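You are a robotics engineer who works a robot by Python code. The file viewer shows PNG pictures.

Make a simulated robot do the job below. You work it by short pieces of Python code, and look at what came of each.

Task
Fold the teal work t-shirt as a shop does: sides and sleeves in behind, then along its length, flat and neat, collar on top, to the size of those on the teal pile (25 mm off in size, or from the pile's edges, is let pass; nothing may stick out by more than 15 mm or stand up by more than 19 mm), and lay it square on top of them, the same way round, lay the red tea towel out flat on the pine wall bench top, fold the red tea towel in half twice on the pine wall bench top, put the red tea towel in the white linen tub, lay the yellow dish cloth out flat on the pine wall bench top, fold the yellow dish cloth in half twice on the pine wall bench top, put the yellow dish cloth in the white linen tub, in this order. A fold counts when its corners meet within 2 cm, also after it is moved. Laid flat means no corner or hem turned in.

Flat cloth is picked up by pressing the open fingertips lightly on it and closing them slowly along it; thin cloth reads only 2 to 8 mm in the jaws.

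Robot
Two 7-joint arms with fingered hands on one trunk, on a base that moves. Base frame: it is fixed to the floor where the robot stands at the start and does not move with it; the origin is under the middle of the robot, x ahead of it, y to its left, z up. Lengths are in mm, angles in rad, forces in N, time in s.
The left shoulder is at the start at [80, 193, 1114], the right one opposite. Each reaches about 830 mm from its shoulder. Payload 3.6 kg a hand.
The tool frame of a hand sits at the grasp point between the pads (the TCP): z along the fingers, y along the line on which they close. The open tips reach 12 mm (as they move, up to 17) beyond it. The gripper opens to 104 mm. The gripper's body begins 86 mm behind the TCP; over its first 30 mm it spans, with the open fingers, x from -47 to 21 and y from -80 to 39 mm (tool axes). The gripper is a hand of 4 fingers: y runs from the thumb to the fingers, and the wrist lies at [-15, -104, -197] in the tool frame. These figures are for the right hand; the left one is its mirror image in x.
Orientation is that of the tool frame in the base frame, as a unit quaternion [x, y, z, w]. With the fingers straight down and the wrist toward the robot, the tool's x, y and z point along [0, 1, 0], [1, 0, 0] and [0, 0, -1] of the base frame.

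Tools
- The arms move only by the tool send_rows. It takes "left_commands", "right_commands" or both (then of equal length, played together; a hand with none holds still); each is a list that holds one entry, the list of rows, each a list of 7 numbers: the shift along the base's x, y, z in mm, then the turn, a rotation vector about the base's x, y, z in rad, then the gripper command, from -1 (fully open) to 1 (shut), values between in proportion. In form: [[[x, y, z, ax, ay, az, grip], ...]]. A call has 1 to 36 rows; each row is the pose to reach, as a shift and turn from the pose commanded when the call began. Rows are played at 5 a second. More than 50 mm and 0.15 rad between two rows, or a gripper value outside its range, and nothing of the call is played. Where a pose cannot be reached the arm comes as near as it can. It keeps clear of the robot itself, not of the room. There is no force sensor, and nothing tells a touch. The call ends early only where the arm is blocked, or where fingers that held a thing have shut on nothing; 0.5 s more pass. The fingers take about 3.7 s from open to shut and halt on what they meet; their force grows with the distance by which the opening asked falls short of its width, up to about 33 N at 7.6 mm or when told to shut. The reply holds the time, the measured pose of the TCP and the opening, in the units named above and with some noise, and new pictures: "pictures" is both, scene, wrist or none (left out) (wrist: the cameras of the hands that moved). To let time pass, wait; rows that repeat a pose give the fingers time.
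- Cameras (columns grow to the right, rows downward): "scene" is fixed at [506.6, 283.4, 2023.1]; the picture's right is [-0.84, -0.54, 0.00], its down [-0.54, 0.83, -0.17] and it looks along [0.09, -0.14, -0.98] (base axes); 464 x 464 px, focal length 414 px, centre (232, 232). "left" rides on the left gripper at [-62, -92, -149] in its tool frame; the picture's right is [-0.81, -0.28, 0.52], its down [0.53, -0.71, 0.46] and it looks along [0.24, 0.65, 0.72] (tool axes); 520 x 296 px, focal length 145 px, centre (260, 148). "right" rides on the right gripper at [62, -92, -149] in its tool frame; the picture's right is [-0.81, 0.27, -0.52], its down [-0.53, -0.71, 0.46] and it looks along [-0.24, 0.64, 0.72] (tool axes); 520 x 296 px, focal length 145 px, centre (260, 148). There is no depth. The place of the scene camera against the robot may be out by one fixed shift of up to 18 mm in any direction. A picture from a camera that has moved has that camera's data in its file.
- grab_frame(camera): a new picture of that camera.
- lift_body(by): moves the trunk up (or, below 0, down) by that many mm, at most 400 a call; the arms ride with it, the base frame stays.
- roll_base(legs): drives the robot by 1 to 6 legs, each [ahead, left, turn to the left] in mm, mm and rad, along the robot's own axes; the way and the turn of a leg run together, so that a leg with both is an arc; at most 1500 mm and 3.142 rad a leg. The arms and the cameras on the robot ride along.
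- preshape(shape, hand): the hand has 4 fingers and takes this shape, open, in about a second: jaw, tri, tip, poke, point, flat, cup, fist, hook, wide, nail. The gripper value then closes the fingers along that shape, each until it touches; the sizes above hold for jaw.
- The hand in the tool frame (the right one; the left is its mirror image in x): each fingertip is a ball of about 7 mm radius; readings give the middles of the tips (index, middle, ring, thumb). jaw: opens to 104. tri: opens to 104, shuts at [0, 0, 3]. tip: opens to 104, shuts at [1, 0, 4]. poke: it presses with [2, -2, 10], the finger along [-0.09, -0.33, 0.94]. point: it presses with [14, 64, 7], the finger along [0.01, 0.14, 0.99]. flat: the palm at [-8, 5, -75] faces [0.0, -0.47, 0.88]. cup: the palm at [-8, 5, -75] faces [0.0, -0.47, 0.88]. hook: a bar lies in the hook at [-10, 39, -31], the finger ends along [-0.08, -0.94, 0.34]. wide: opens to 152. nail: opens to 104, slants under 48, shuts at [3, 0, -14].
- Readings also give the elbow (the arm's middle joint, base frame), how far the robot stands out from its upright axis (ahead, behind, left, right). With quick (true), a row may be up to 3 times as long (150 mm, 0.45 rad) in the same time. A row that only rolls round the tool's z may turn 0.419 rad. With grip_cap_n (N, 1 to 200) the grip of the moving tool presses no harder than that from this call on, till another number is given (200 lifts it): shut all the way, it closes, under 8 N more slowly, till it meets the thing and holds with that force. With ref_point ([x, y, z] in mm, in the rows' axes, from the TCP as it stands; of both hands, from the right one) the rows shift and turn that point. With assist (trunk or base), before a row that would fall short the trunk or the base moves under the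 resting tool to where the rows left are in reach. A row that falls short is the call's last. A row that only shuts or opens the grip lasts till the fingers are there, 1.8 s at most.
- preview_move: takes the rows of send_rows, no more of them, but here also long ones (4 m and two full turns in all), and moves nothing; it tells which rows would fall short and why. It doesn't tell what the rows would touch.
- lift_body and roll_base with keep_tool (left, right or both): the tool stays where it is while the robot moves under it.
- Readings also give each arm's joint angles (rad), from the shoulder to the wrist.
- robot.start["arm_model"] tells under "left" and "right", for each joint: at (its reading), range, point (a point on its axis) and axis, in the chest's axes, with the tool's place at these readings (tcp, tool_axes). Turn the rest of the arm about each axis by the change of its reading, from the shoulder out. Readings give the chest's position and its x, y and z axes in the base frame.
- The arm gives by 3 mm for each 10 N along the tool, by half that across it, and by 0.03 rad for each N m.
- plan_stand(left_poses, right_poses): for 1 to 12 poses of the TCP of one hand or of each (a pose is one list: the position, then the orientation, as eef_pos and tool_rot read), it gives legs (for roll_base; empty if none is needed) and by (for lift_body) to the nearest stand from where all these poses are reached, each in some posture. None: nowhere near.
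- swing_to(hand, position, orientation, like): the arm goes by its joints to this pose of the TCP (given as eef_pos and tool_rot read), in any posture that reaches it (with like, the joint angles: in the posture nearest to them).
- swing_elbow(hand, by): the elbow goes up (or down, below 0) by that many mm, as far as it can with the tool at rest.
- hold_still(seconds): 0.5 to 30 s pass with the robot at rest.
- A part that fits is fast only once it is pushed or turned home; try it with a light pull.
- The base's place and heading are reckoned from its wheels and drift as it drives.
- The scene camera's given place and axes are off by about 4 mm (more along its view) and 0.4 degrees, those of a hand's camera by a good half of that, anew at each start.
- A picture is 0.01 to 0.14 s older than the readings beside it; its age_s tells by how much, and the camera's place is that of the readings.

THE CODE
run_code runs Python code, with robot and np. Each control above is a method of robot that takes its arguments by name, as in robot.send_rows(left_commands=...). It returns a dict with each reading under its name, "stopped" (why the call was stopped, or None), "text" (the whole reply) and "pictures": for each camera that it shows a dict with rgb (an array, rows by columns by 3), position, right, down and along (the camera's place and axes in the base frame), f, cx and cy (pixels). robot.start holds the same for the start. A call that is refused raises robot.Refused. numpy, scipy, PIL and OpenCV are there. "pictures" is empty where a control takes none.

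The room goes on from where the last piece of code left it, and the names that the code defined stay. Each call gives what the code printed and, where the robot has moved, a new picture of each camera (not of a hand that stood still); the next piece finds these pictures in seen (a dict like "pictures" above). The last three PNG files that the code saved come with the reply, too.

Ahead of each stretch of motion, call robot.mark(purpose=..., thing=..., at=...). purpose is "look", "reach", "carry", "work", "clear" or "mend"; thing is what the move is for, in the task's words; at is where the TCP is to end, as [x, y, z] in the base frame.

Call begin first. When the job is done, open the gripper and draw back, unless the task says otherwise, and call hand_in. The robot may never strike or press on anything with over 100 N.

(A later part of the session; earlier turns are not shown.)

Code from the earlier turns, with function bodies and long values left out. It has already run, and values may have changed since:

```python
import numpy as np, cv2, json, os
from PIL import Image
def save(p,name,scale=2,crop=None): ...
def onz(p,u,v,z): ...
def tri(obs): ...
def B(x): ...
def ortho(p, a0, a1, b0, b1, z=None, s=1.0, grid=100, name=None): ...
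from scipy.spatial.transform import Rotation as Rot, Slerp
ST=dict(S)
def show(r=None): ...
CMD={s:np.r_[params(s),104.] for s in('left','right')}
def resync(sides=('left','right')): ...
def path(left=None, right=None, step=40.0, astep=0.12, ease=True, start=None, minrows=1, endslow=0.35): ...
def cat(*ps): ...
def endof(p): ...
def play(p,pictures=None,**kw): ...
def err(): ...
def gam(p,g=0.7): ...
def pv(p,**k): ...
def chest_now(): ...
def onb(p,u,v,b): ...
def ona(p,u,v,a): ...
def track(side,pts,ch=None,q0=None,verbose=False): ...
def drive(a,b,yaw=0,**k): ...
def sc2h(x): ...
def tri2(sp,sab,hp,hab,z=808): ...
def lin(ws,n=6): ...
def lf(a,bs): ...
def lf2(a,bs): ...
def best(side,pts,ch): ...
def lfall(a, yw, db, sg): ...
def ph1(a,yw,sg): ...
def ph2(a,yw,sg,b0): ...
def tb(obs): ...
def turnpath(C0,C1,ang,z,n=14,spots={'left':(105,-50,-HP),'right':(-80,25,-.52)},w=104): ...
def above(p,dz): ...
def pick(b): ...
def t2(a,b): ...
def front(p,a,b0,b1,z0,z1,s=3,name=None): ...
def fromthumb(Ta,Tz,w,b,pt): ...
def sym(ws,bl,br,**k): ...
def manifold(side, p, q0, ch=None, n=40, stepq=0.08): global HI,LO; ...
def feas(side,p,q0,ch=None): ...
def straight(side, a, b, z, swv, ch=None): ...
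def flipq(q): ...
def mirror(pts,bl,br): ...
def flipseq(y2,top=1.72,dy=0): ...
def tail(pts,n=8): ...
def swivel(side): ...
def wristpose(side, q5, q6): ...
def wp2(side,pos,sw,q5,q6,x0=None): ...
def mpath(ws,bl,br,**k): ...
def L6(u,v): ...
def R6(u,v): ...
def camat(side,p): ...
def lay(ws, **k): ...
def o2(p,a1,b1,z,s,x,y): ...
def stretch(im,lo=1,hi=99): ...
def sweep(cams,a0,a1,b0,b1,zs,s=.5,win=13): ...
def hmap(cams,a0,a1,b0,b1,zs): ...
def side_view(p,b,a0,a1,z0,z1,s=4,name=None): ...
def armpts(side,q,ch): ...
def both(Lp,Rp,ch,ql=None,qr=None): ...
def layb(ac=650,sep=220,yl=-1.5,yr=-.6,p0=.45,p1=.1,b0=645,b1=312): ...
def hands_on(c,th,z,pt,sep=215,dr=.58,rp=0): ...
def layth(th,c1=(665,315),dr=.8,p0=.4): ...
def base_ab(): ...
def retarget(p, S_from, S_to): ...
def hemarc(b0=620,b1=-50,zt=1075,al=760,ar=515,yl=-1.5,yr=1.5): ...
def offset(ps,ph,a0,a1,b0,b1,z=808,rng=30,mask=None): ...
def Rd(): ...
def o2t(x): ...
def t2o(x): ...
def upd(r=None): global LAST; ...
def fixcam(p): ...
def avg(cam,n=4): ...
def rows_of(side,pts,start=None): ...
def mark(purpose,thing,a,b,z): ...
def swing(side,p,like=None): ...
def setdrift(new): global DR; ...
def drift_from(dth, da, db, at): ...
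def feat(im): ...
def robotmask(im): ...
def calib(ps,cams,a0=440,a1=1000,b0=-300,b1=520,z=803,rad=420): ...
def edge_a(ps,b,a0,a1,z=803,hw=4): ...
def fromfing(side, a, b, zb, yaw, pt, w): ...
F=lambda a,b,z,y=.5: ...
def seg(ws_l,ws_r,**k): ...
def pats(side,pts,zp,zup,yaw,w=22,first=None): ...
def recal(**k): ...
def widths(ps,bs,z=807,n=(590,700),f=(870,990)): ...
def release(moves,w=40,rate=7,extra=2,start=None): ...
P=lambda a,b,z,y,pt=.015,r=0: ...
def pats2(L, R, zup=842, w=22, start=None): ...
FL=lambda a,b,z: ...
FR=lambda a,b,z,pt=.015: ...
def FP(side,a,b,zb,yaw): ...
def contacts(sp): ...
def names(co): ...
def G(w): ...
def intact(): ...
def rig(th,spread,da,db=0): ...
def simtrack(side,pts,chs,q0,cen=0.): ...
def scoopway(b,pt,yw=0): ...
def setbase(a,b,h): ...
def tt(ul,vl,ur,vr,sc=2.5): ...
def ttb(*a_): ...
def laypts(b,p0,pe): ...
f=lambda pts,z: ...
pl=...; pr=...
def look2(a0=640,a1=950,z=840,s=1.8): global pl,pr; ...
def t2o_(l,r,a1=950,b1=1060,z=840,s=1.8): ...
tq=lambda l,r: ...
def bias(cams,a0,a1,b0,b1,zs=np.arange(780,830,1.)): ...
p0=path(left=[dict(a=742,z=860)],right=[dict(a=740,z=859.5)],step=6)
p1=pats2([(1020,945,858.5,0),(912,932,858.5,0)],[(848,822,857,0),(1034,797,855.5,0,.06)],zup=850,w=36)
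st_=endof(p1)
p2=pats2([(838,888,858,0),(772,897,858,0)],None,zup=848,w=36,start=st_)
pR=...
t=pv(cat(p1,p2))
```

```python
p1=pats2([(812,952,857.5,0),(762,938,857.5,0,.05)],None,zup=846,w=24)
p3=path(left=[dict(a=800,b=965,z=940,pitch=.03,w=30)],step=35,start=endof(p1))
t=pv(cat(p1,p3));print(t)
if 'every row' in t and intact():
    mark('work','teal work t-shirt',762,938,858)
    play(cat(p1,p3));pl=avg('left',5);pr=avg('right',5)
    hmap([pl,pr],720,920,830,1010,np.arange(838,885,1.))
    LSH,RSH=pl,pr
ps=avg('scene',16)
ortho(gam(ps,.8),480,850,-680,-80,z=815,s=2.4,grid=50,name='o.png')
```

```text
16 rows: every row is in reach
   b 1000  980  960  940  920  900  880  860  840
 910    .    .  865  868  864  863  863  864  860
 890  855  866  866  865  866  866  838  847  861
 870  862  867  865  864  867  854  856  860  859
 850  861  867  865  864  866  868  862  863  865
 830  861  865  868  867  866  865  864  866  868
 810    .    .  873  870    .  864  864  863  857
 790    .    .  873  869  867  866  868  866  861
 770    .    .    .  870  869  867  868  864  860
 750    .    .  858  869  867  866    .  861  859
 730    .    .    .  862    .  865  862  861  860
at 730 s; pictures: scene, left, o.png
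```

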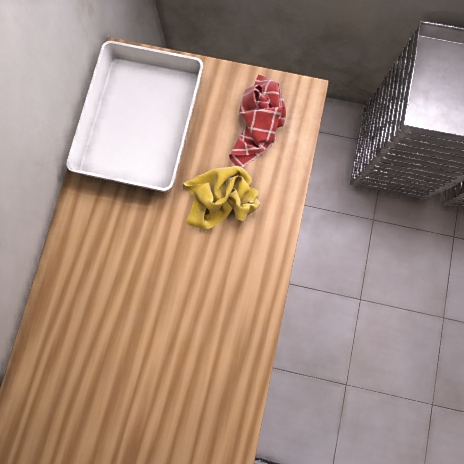

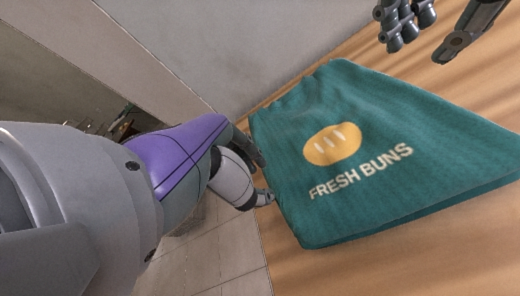

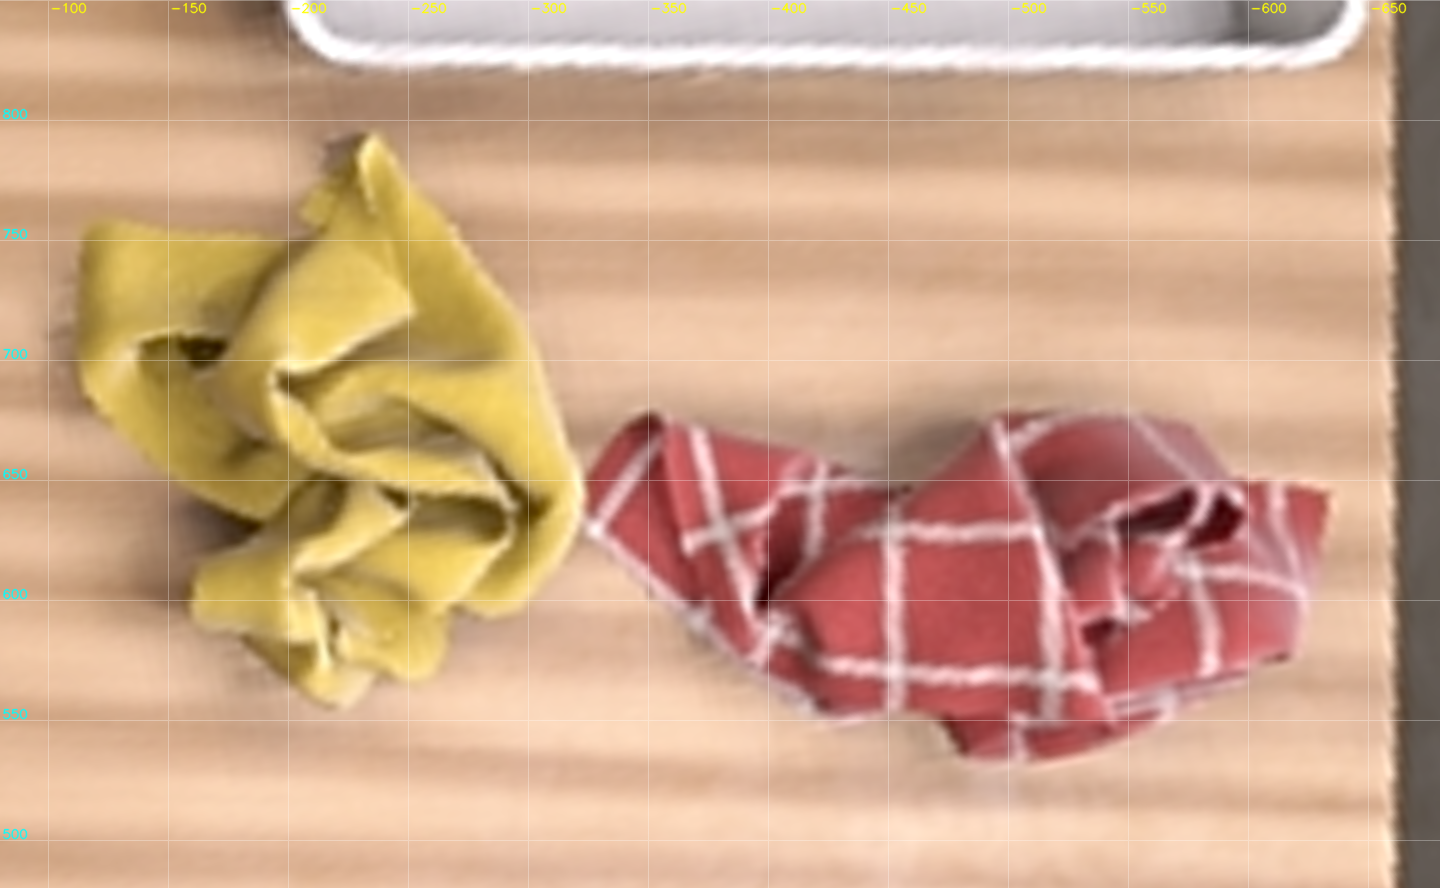

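```python
for z in (0,60,120): print('foot',z,B(onz(ps,703/2,368/2,z)).round(),B(onz(ps,850/2,398/2,z)).round())
for z in (700,800,900,1000,1100,1200): print('top',z,B(onz(ps,808/2,250/2,z)).round(),B(onz(ps,843/2,45/2,z)).round())
print(LAST['text'][:2500])
```

```text
foot 0 [ 111. -630.    0.] [-263. -632.    0.]
foot 60 [ 125. -609.   60.] [-238. -610.   60.]
foot 120 [ 138. -588.  120.] [-213. -589.  120.]
top 700 [ 131. -625.  700.] [  125. -1023.   700.]
top 800 [ 164. -571.  800.] [ 159. -939.  800.]
top 900 [ 198. -518.  900.] [ 193. -855.  900.]
top 1000 [ 231. -464. 1000.] [ 227. -772. 1000.]
top 1100 [ 265. -410. 1100.] [ 261. -688. 1100.]
top 1200 [ 298. -356. 1200.] [ 295. -604. 1200.]
time_s: 729.6
left_eef_pos: [468.8, 1159.0, 940.7]
left_tool_rot: [0.596, 0.803, 0.012, 0.014]
left_gripper_width: 28.6
left_shape: jaw
left_fingertips: [[-6.1, 22.2, 3.4], [11.8, 21.6, 3.6], [26.5, 22.7, -0.1], [0.4, -22.4, 2.9]]
left_joint angles: [1.728, 0.757, -1.192, 2.126, 0.757, -1.588, 1.22]
left_elbow: [184.0, 1366.0, 1070.0]
right_eef_pos: [563.5, 963.1, 950.1]
right_tool_rot: [0.596, 0.803, 0.013, 0.011]
right_gripper_width: 29.9
right_shape: jaw
right_fingertips: [[5.4, 22.1, 4.3], [-10.8, 23.2, 4.3], [-28.1, 22.8, 0.5], [-0.2, -23.0, 2.4]]
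right_joint angles: [1.887, 0.731, -1.333, 1.981, 0.838, -1.475, 1.201]
right_elbow: [416.0, 634.0, 1103.0]
left joints allow a turn about the tool's z of: [3.84, -1.92]
trunk travel left (down, up): [-380.0, 156.0]
robot x, y, heading: [1.2, 903.2, 0.288]
stands out: [620.0, 260.0, 460.0, 450.0]
chest position: [53.7, 923.1, 1156.6]
chest axes: [[0.8324, 0.2471, -0.496], [-0.2846, 0.9586, 0.0], [0.4755, 0.1412, 0.8683]]
at 730 s; pictures: none, as the robot has not moved
```

```python
print([B(onz(ps,u/2,v/2,0)).round().tolist() for u,v in[(655,197),(735,207)]])
print('corner line',[B(ona(ps,u/2,v/2,1160)).round().tolist() if False else ona(ps,u/2,v/2,1160) for u,v in[(310,0),(330,92)]])
ortho(gam(ps,.6),-400,700,-1300,100,z=0,s=.8,grid=100,name='o.png')
save(gam(ps,.7),'s.png',4,(230,0,464,240))
```

```text
[[311.0, -1063.0, 0.0], [101.0, -1080.0, 0.0]]
corner line [array([ 1160. , -1080.4,   471.7]), array([ 1160. , -1063.3,   181.1])]
at 730 s; pictures: o.png, s.png
```

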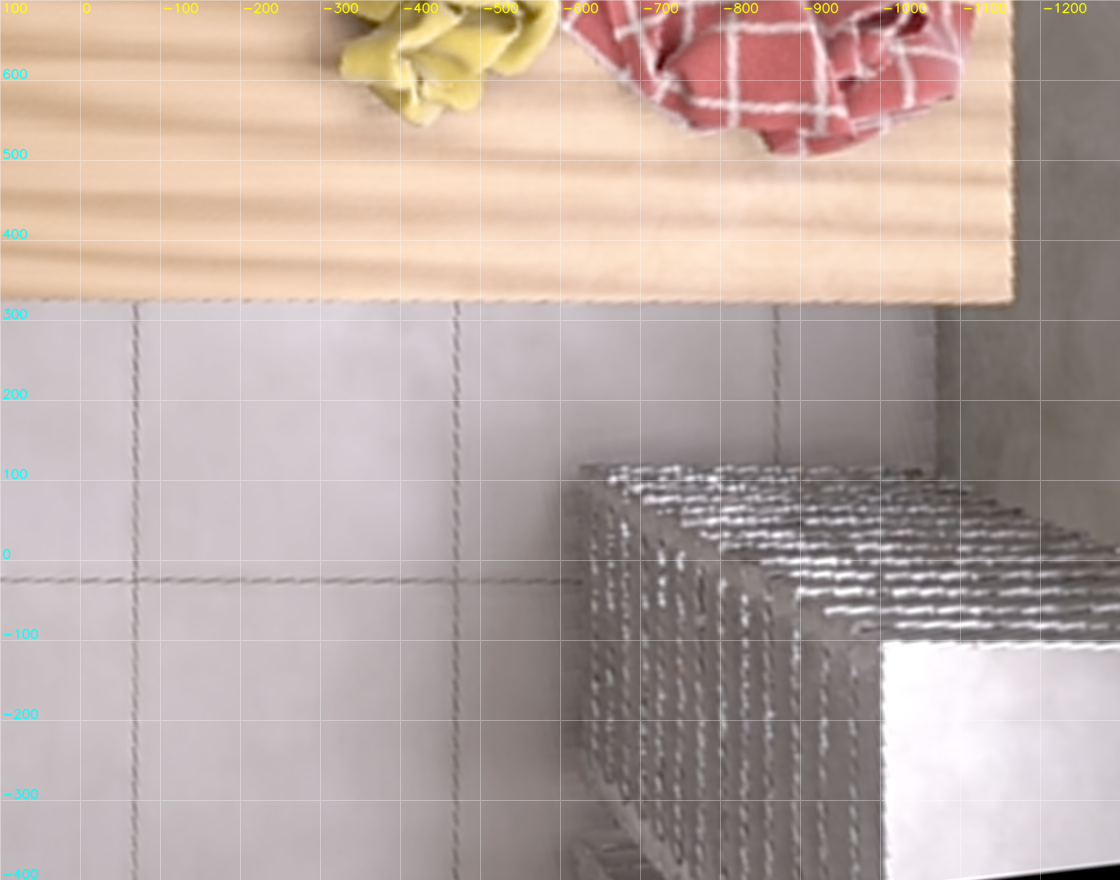

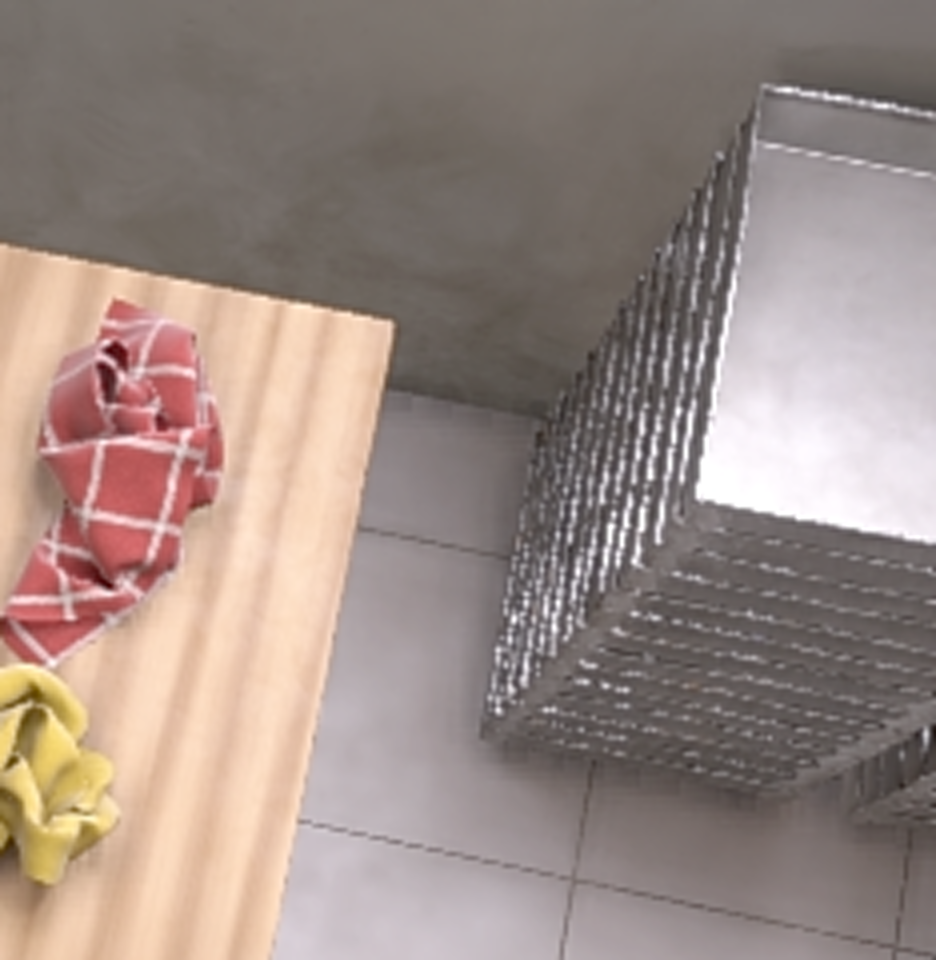

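```python
p1=path(left=[dict(a=755,b=985,z=975,pitch=-.03,w=30)],right=[dict(a=752,b=722,z=975,pitch=-.03,w=30)],step=35)
t=pv(p1);print(t)
if 'every row' in t and intact():
    mark('reach','red tea towel',640,-440,975)
    play(p1)
    drive(170,-300,0);show()
    ps=avg('scene',6);pl=avg('left',5);pr=avg('right',5)
    save(gam(pl,.8),'l.png',2.5); save(gam(pr,.8),'r.png',2.5)
    Image.fromarray(np.vstack([ortho(c,420,870,-700,50,z=801,s=1.1,grid=50) for c in (ps,pl,pr)])).save('o.png')
```

```text
5 rows: every row is in reach
left abz [ 649.6 -160.7  975.3] w 28.6 y [1.0, -0.01, -0.03] z [-0.03, -0.01, -1.0] q [1.79, 0.84, -1.12, 2.26, 0.95, -1.7, 1.25] elb [ 471.   122.1 1092. ]
right abz [ 644.7 -423.6  974.9] w 29.9 y [1.0, -0.01, -0.03] z [-0.03, 0.0, -1.0] q [1.92, 0.9, -1.27, 2.28, 1.0, -1.6, 1.28] elb [ 454.3 -706.9 1119. ]
base ab [ 175.9 -285.5] head -0.013 chest [ 228.9 -284.  1156.6] travel [-380.0, 156.0] t 741.6 stopped None
at 742 s; pictures: scene, right, left, l.png, r.png, o.png
```

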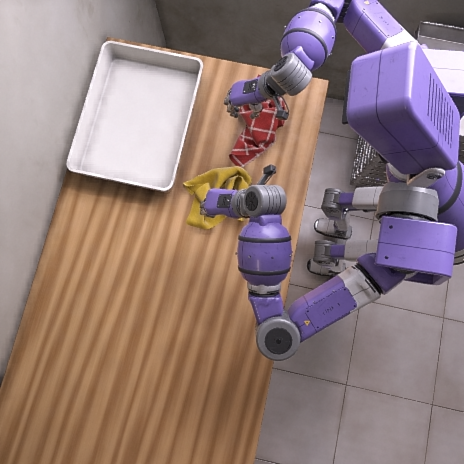

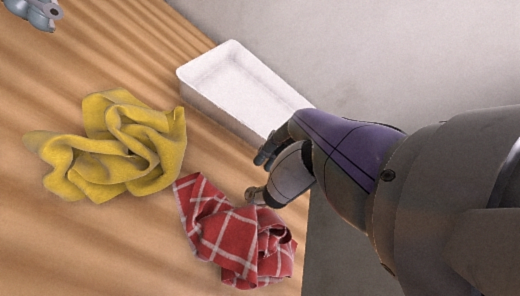

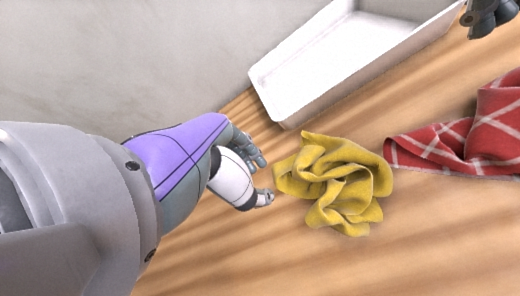

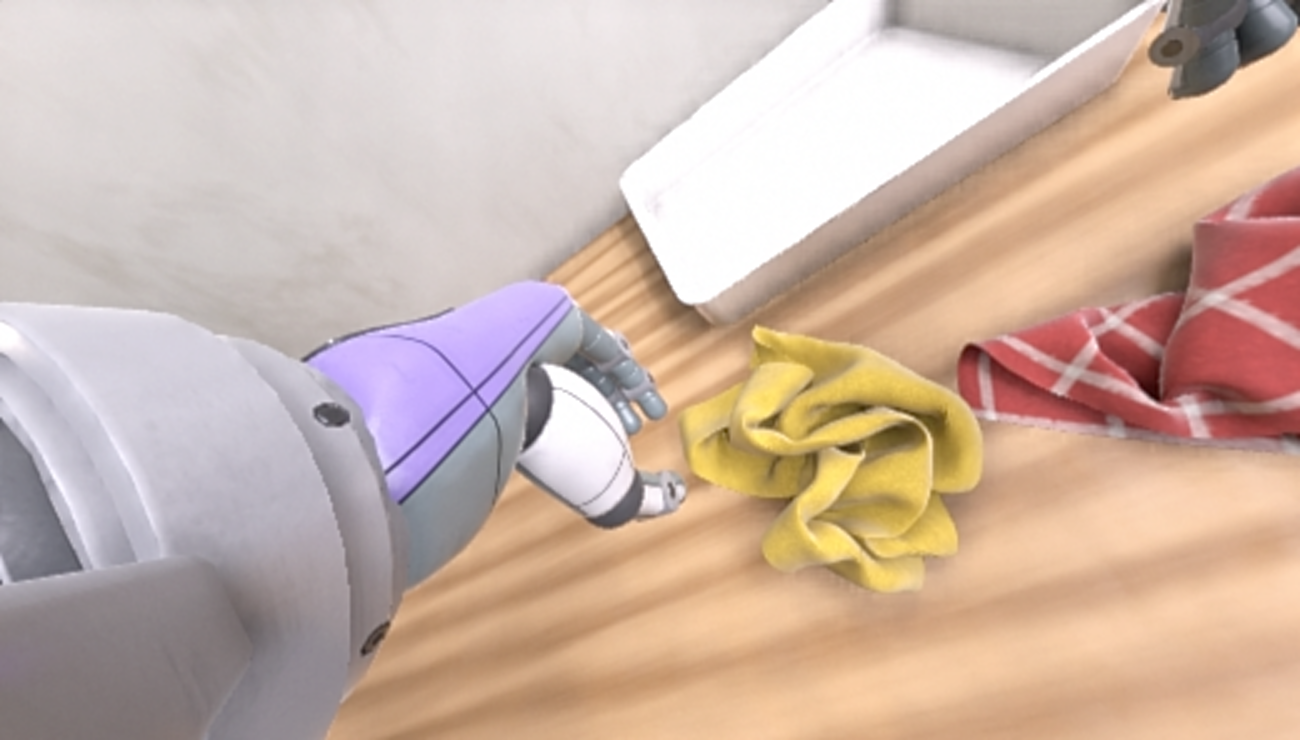

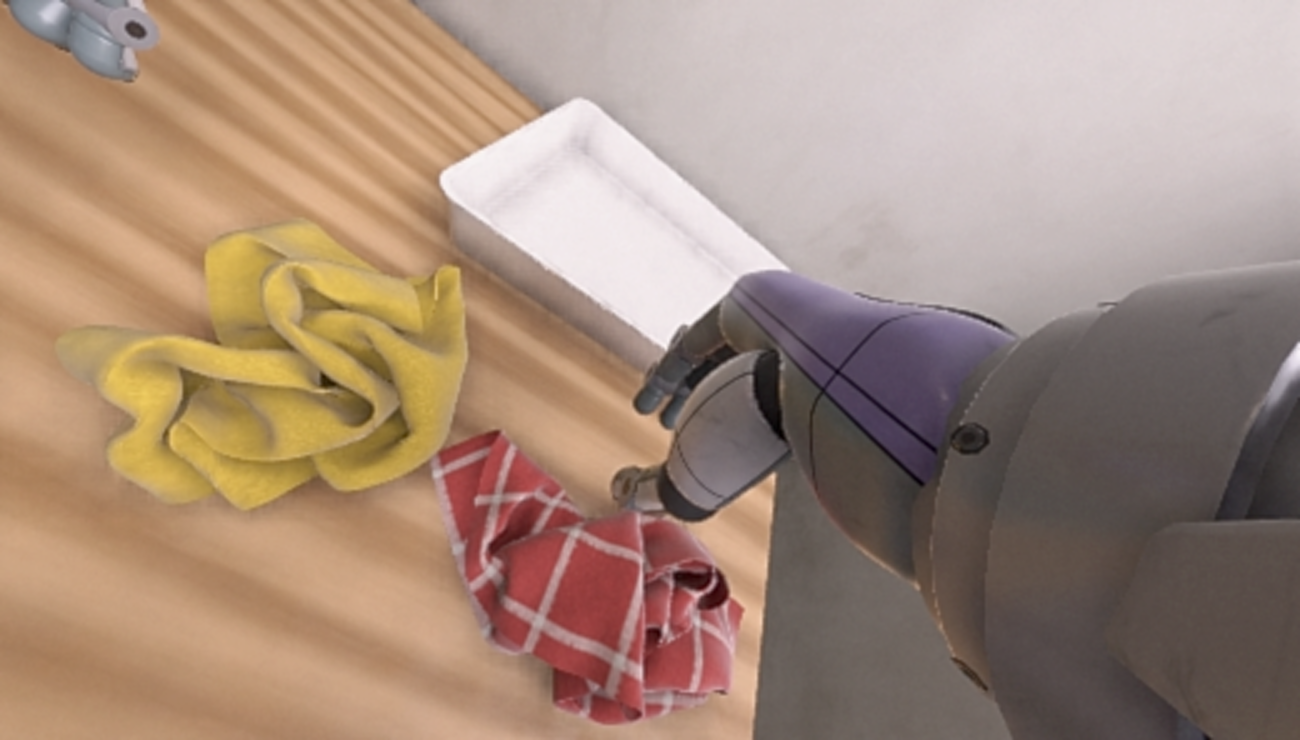

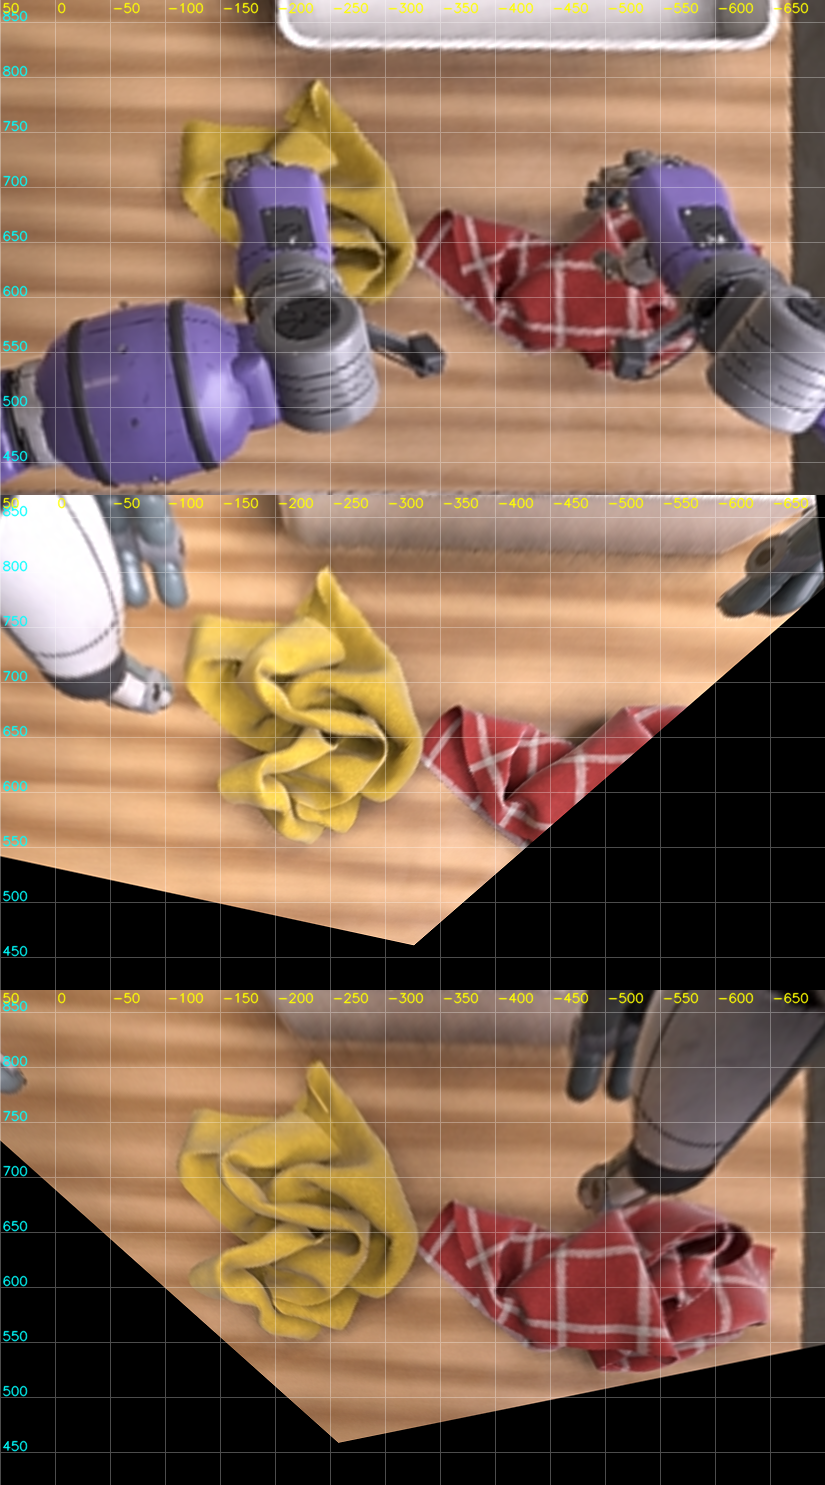

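```python
setdrift(drift_from(-.021,0,-3,(640,-330)));resync();show()
ps=avg('scene',10);pl=avg('left',12);pr=avg('right',12)
save(gam(pr,.8),'r.png',9,(165,165,305,296));save(gam(pl,.8),'l.png',9,(375,60,520,190))
```

```text
left abz [ 646.  -157.6  975.3] w 28.6 y [1.0, 0.02, -0.03] z [-0.03, -0.01, -1.0] q [1.79, 0.84, -1.12, 2.26, 0.95, -1.7, 1.25] elb [ 461.5  121.4 1092. ]
right abz [ 646.6 -420.4  974.9] w 29.9 y [1.0, 0.02, -0.03] z [-0.03, 0.0, -1.0] q [1.92, 0.9, -1.27, 2.28, 1.0, -1.6, 1.28] elb [ 462.2 -707.7 1119. ]
base ab [ 175.  -292.3] head 0.008 chest [ 228.  -289.7 1156.6] travel [-380.0, 156.0] t 741.6 stopped None
at 742 s; pictures: r.png, l.png
```

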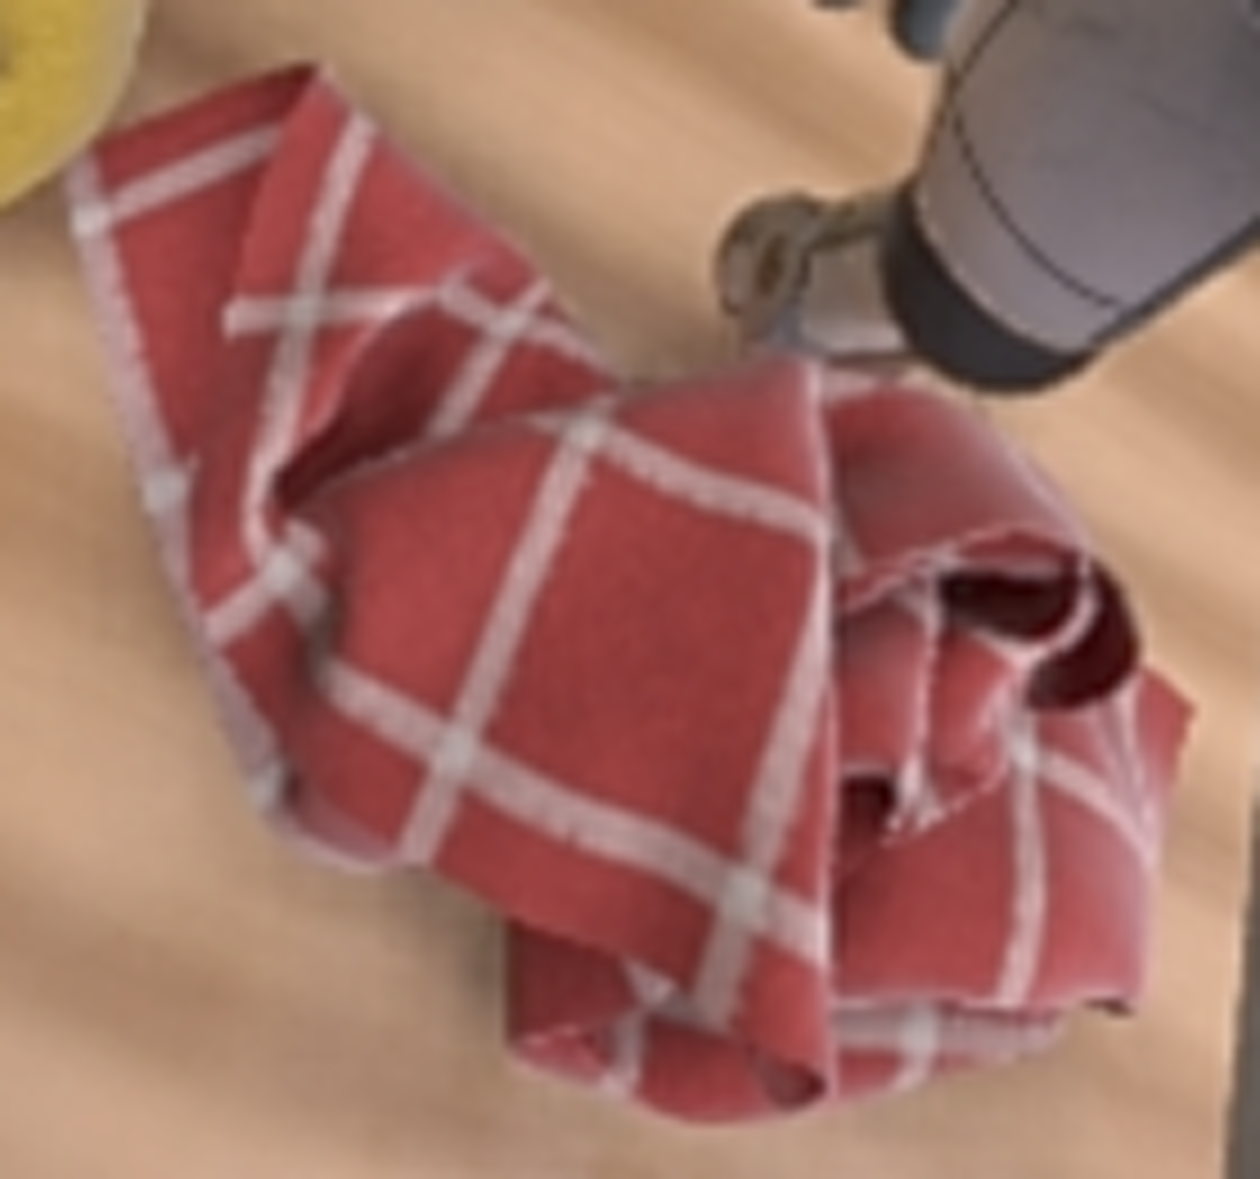

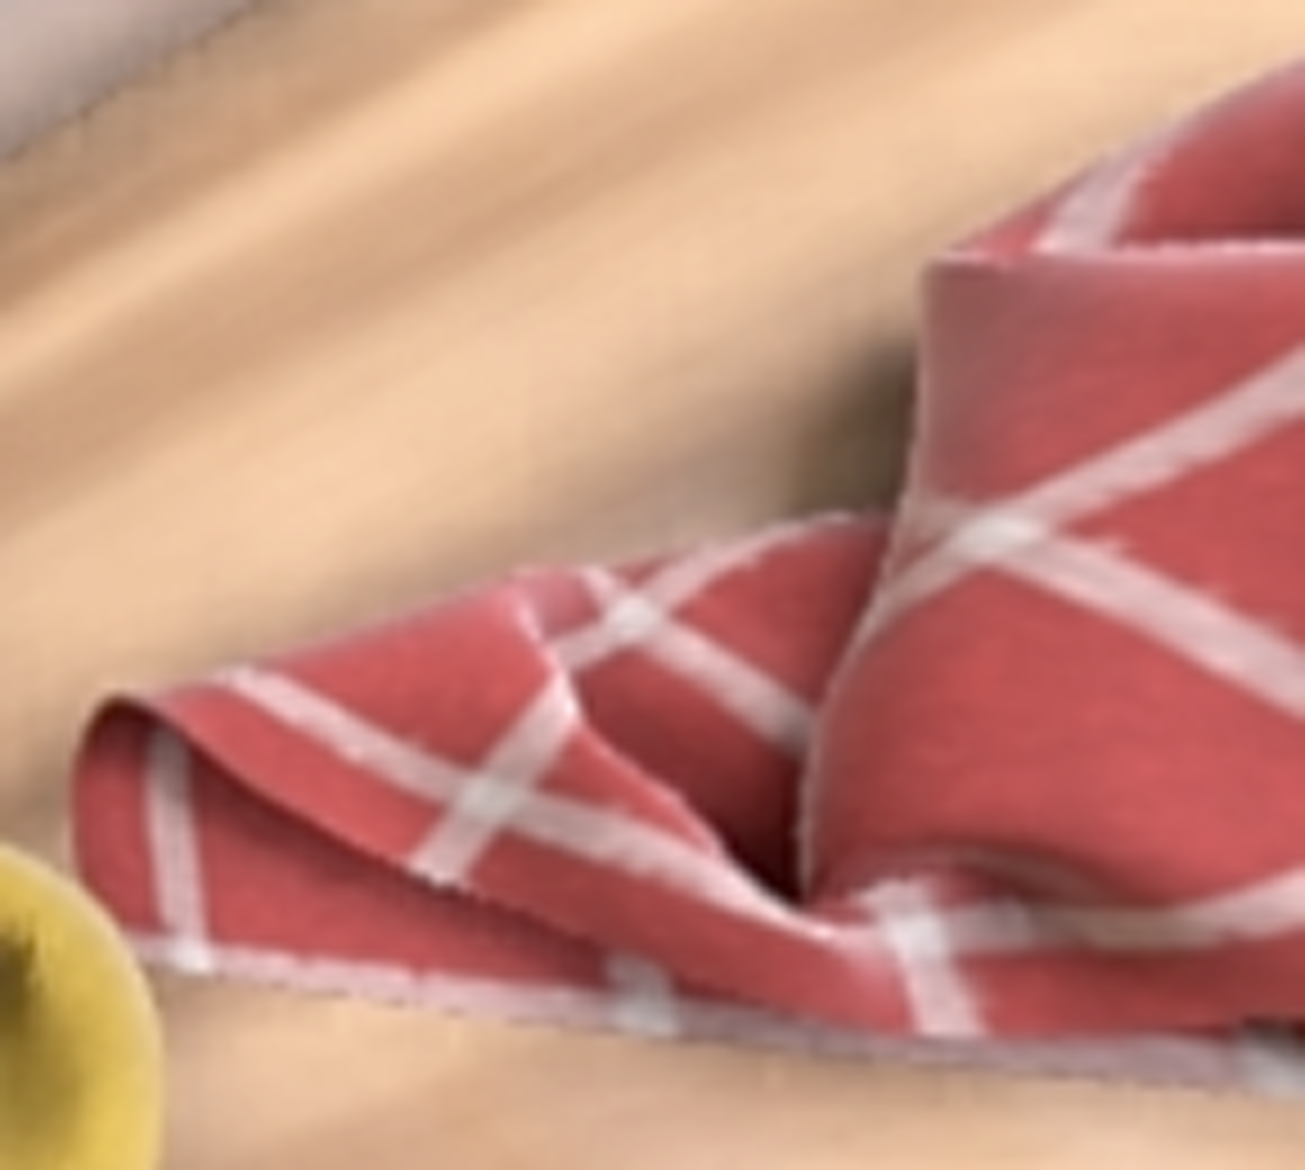

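```python
QN={'left':np.array(ST['left_joint angles']),'right':np.array(ST['right_joint angles'])}
def Rp(u,v):return (pr,165+u/9,165+v/9)
def Lp(u,v):return (pl,375+u/9,60+v/9)
for nm,l,r in [('cross0',(192,957),(92,218)),('cross2',(485,800),(306,312)),('hemA1',(645,1012),(163,495)),('loop',(115,697),(318,66)),('cross3',(915,930),(285,570))]:
    x_,e=tri([Lp(*l),Rp(*r)]);print(nm,B(x_).round(1),e)
print('C1',B(onz(*Rp(68,155),803)).round(),'hem B',B(onz(*Rp(200,103),803)).round(),'C2',B(onz(*Rp(1195,707),803)).round())
for yw in (.45,.65,.885):
    p=path(left=[(625,-320,880,yw,0,0,28),(630,-337,812,yw,0,0,28)],step=40,astep=.14)
    print(yw,track('left',p['left'],chest_now())[:2],track('left',p['left'],chest_now())[3])
ortho(gam(pr,.8),570,700,-420,-290,z=803,s=7,grid=10,name='o.png')
```

```text
cross0 [ 626.5 -337.1  799.2] [0.0, 0.0]
cross2 [ 626.6 -385.5  811.9] [0.3, 0.3]
hemA1 [ 587.9 -380.9  797.7] [1.2, 1.2]
loop [ 674.2 -358.4  813.1] [0.1, 0.1]
cross3 [ 583.4 -408.5  810.2] [0.7, 0.7]
C1 [ 635. -326.  803.] hem B [ 657. -341.  803.] C2 [ 641. -650.  803.]
0.45 (0.0, (0.12, 8, 6)) [1.68, 0.14, -1.61, 1.8, 0.58, -1.89, 2.02]
0.65 (0.0, (0.07, 8, 6)) [1.74, 0.07, -1.66, 1.72, 0.71, -1.94, 2.23]
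0.885 (0.0, (0.04, 10, 6)) [1.8, 0.0, -1.71, 1.6, 0.88, -1.97, 2.46]
at 742 s; pictures: o.png
```

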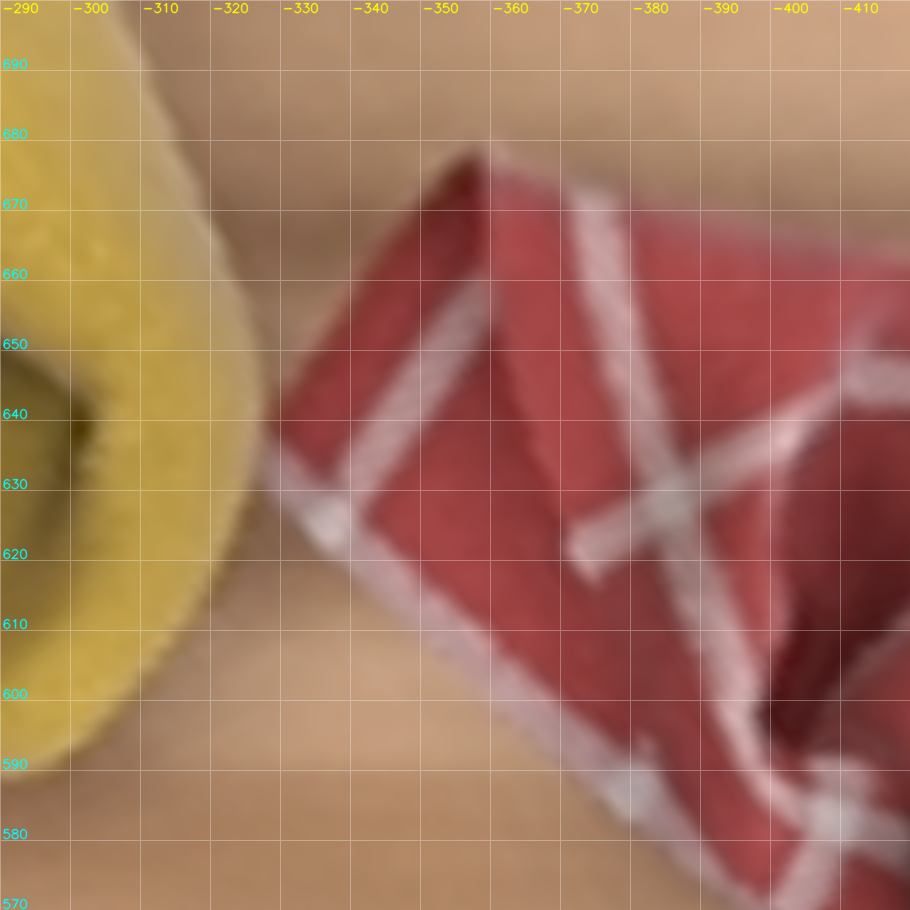

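```python
mark('reach','red tea towel',627,-352,812)
r=upd(robot.preshape(shape='tip',hand='left'));print(ST['left_fingertips'],ST['left_gripper_width']);CMD['left'][6]=104
p1=path(left=[(630,-270,930,.2,0,0,60),(627,-350,865,.45,.015,0,26)],right=[(640,-530,960,.05,0,0,30),(640,-590,940,.1,0,0,30)],step=30)
t=pv(p1);print(t)
if 'every row' in t and intact():
    play(p1);show();err()
    ps=avg('scene',4);pl=avg('left',6);pr=avg('right',6)
    save(gam(pl,.8),'l.png',2.5); save(gam(pr,.8),'r.png',2.5)
    ortho(gam(pr,.8),500,720,-700,-440,z=803,s=4,grid=20,name='o.png')
```

```text
[[-0.3, 59.2, 1.9], [8.6, -3.9, -44.6], [25.0, -7.5, -52.0], [0.1, -59.1, 2.1]] 98.5
10 rows: every row is in reach
left abz [ 626.2 -349.8  865. ] w 24.4 y [0.9, 0.43, 0.02] z [0.01, 0.01, -1.0] q [1.96, 0.08, -1.73, 1.84, 0.87, -1.85, 2.18] elb [ 553.4  -98.6 1102. ]
right abz [ 639.6 -589.8  940.1] w 29.9 y [1.0, 0.1, 0.0] z [0.0, -0.0, -1.0] q [1.75, 1.48, -1.25, 2.22, 1.11, -1.08, 0.75] elb [ 306.2 -789.5 1136. ]
base ab [ 175.  -292.3] head 0.008 chest [ 227.9 -289.2 1156. ] travel [-380.0, 156.0] t 745.1 stopped None
left cmd [ 627. -350.  865.] [0.45, 0.01, 0.0] err [-0.8  0.2  0. ] [-0.003, 0.003, 0.004] w 24.4 tips [[0.0, 17.6, 4.5], [8.7, -4.3, -46.6], [25.2, -7.7, -55.7], [0.2, -19.4, 2.5]]
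right cmd [ 640. -590.  940.] [0.1, 0.0, 0.0] err [-0.4  0.2  0.1] [-0.001, 0.001, -0.002] w 29.9 tips [[5.4, 22.1, 4.3], [-10.8, 23.2, 4.3], [-28.1, 22.8, 0.5], [-0.2, -23.0, 2.4]]
at 745 s; pictures: scene, right, left, l.png, r.png, o.png
```

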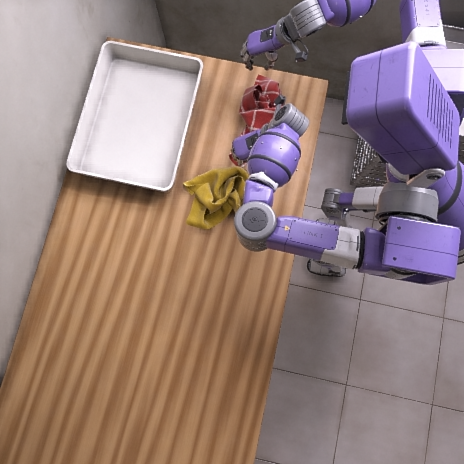

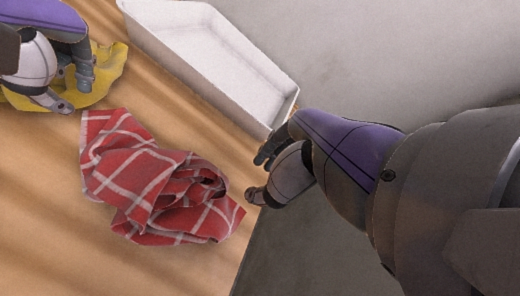

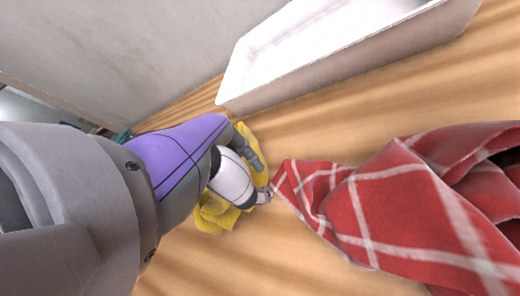

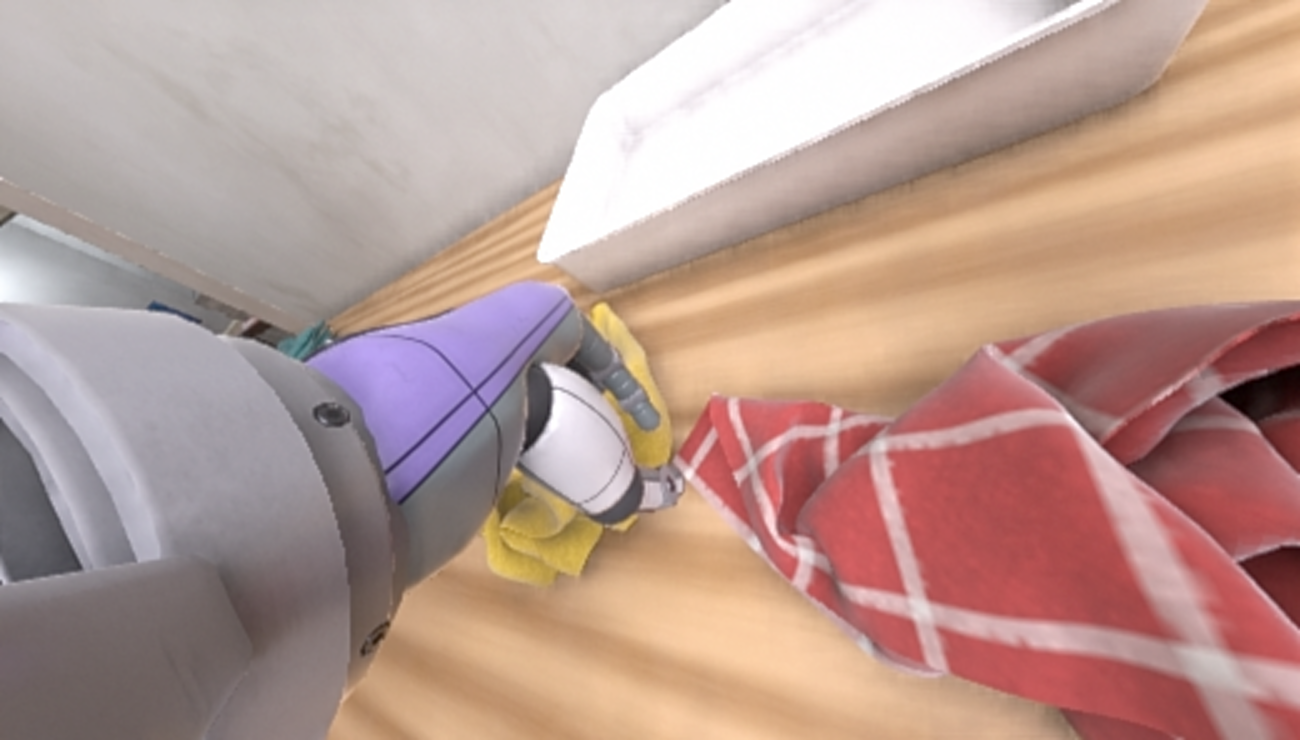

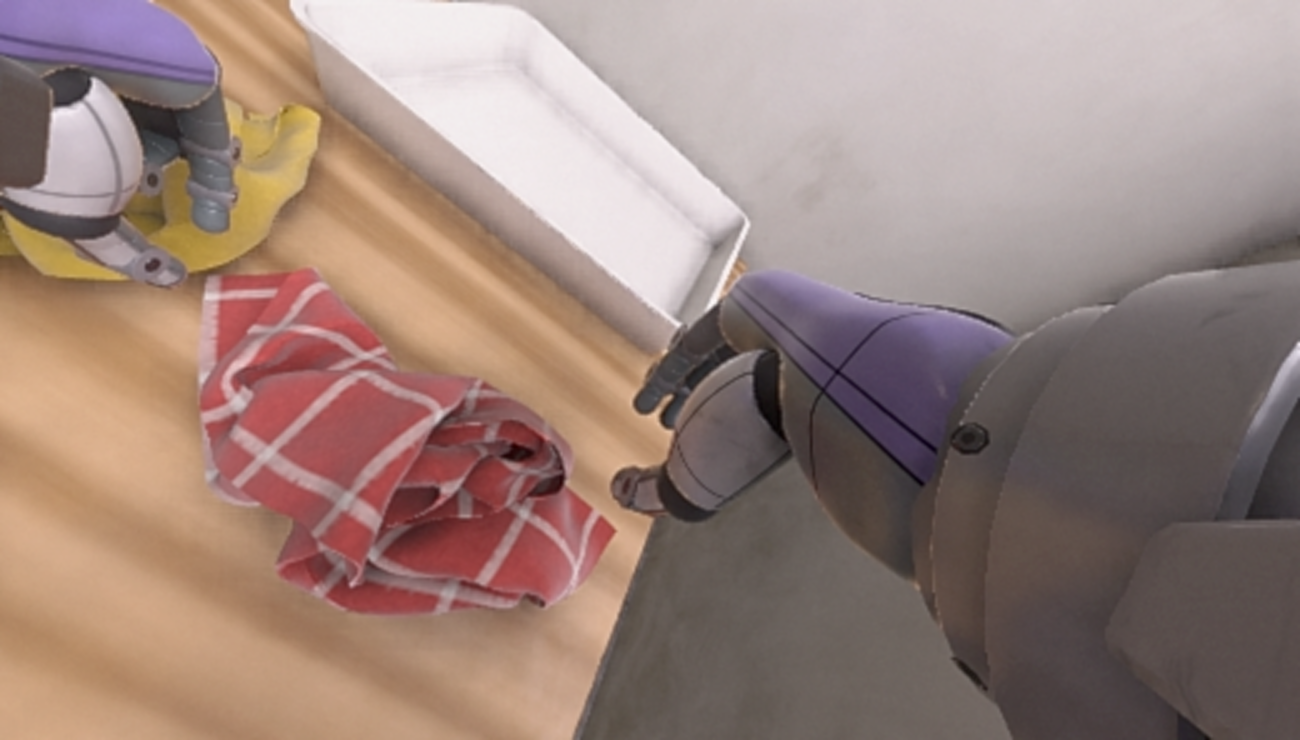

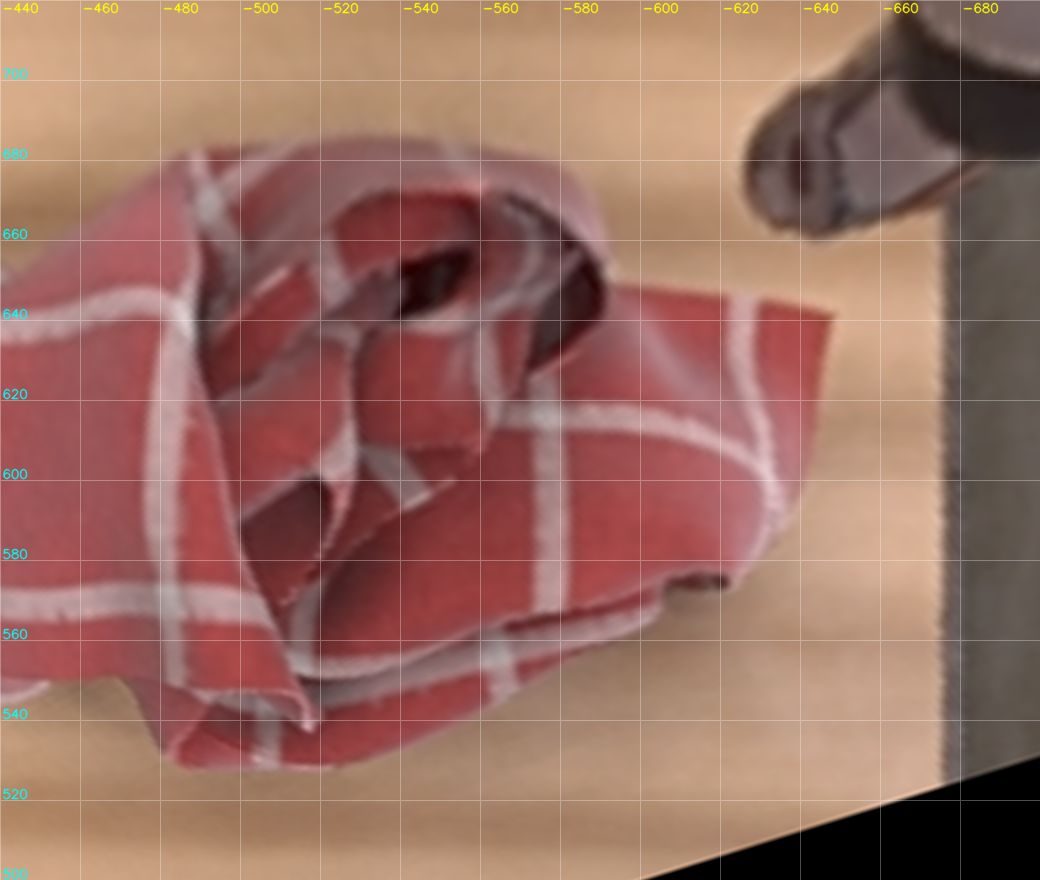

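```python
r=upd(robot.preshape(shape='tip',hand='right'));CMD['right'][6]=104
p1=path(left=[(627,-351,850,.45,.05,0,27),(627,-351,832,.45,.05,0,27)],right=[(630,-615,890,-.35,.05,0,50),(622,-630,835,-.7,.05,0,23)],step=22,astep=.1)
t=pv(p1);print(t)
def tips(side):
    Rt=Rot.from_quat(ST[side+'_tool_rot']);x_=np.array(ST[side+'_eef_pos']);return [B(x_+Rt.apply(v)).round(1).tolist() for v in np.array(ST[side+'_fingertips'])[[0,3]]]
def ovl(c,a0,a1,b0,b1,z,s,pts,grid=20):
    im=ortho(gam(c,.8),a0,a1,b0,b1,z=z,s=s,grid=grid)
    for a,b in pts: cv2.circle(im,(int((b1-b)*s),int((a1-a)*s)),int(7*s),(0,255,0),1)
    return im
if 'every row' in t and intact():
    mark('reach','red tea towel',622,-630,812)
    pl0,pr0=pl,pr
    play(p1);show()
    tl,tr=tips('left'),tips('right');print(tl,tr)
    pl=avg('left',6);pr=avg('right',6)
    save(gam(pl,.8),'l.png',5,(180,80,400,260)); save(gam(pr,.8),'r.png',5,(120,80,340,260))
    Image.fromarray(np.hstack([ovl(pl0,560,700,-420,-300,803,5,[v[:2] for v in tl]),ovl(pr0,560,700,-680,-560,803,5,[v[:2] for v in tr])])).save('o.png')
```

```text
10 rows: every row is in reach
left abz [ 626.8 -350.7  832.1] w 25.7 y [0.9, 0.44, 0.05] z [0.04, 0.02, -1.0] q [1.9, 0.06, -1.79, 1.81, 0.78, -1.82, 2.22] elb [ 549.6 -104.8 1082. ]
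right abz [ 621.5 -629.2  835.1] w 24.4 y [0.76, -0.64, 0.05] z [0.04, -0.03, -1.0] q [1.55, 1.34, -1.43, 2.24, 0.53, -1.45, 1.77] elb [ 338.6 -777.8 1099. ]
base ab [ 175.  -292.4] head 0.008 chest [ 227.8 -289.4 1156.6] travel [-380.0, 156.0] t 748.6 stopped None
[[644.9, -341.7, 828.6], [608.7, -359.9, 827.4]] [[634.6, -641.2, 832.6], [608.0, -617.1, 832.2]]
at 749 s; pictures: scene, right, left, l.png, r.png, o.png
```

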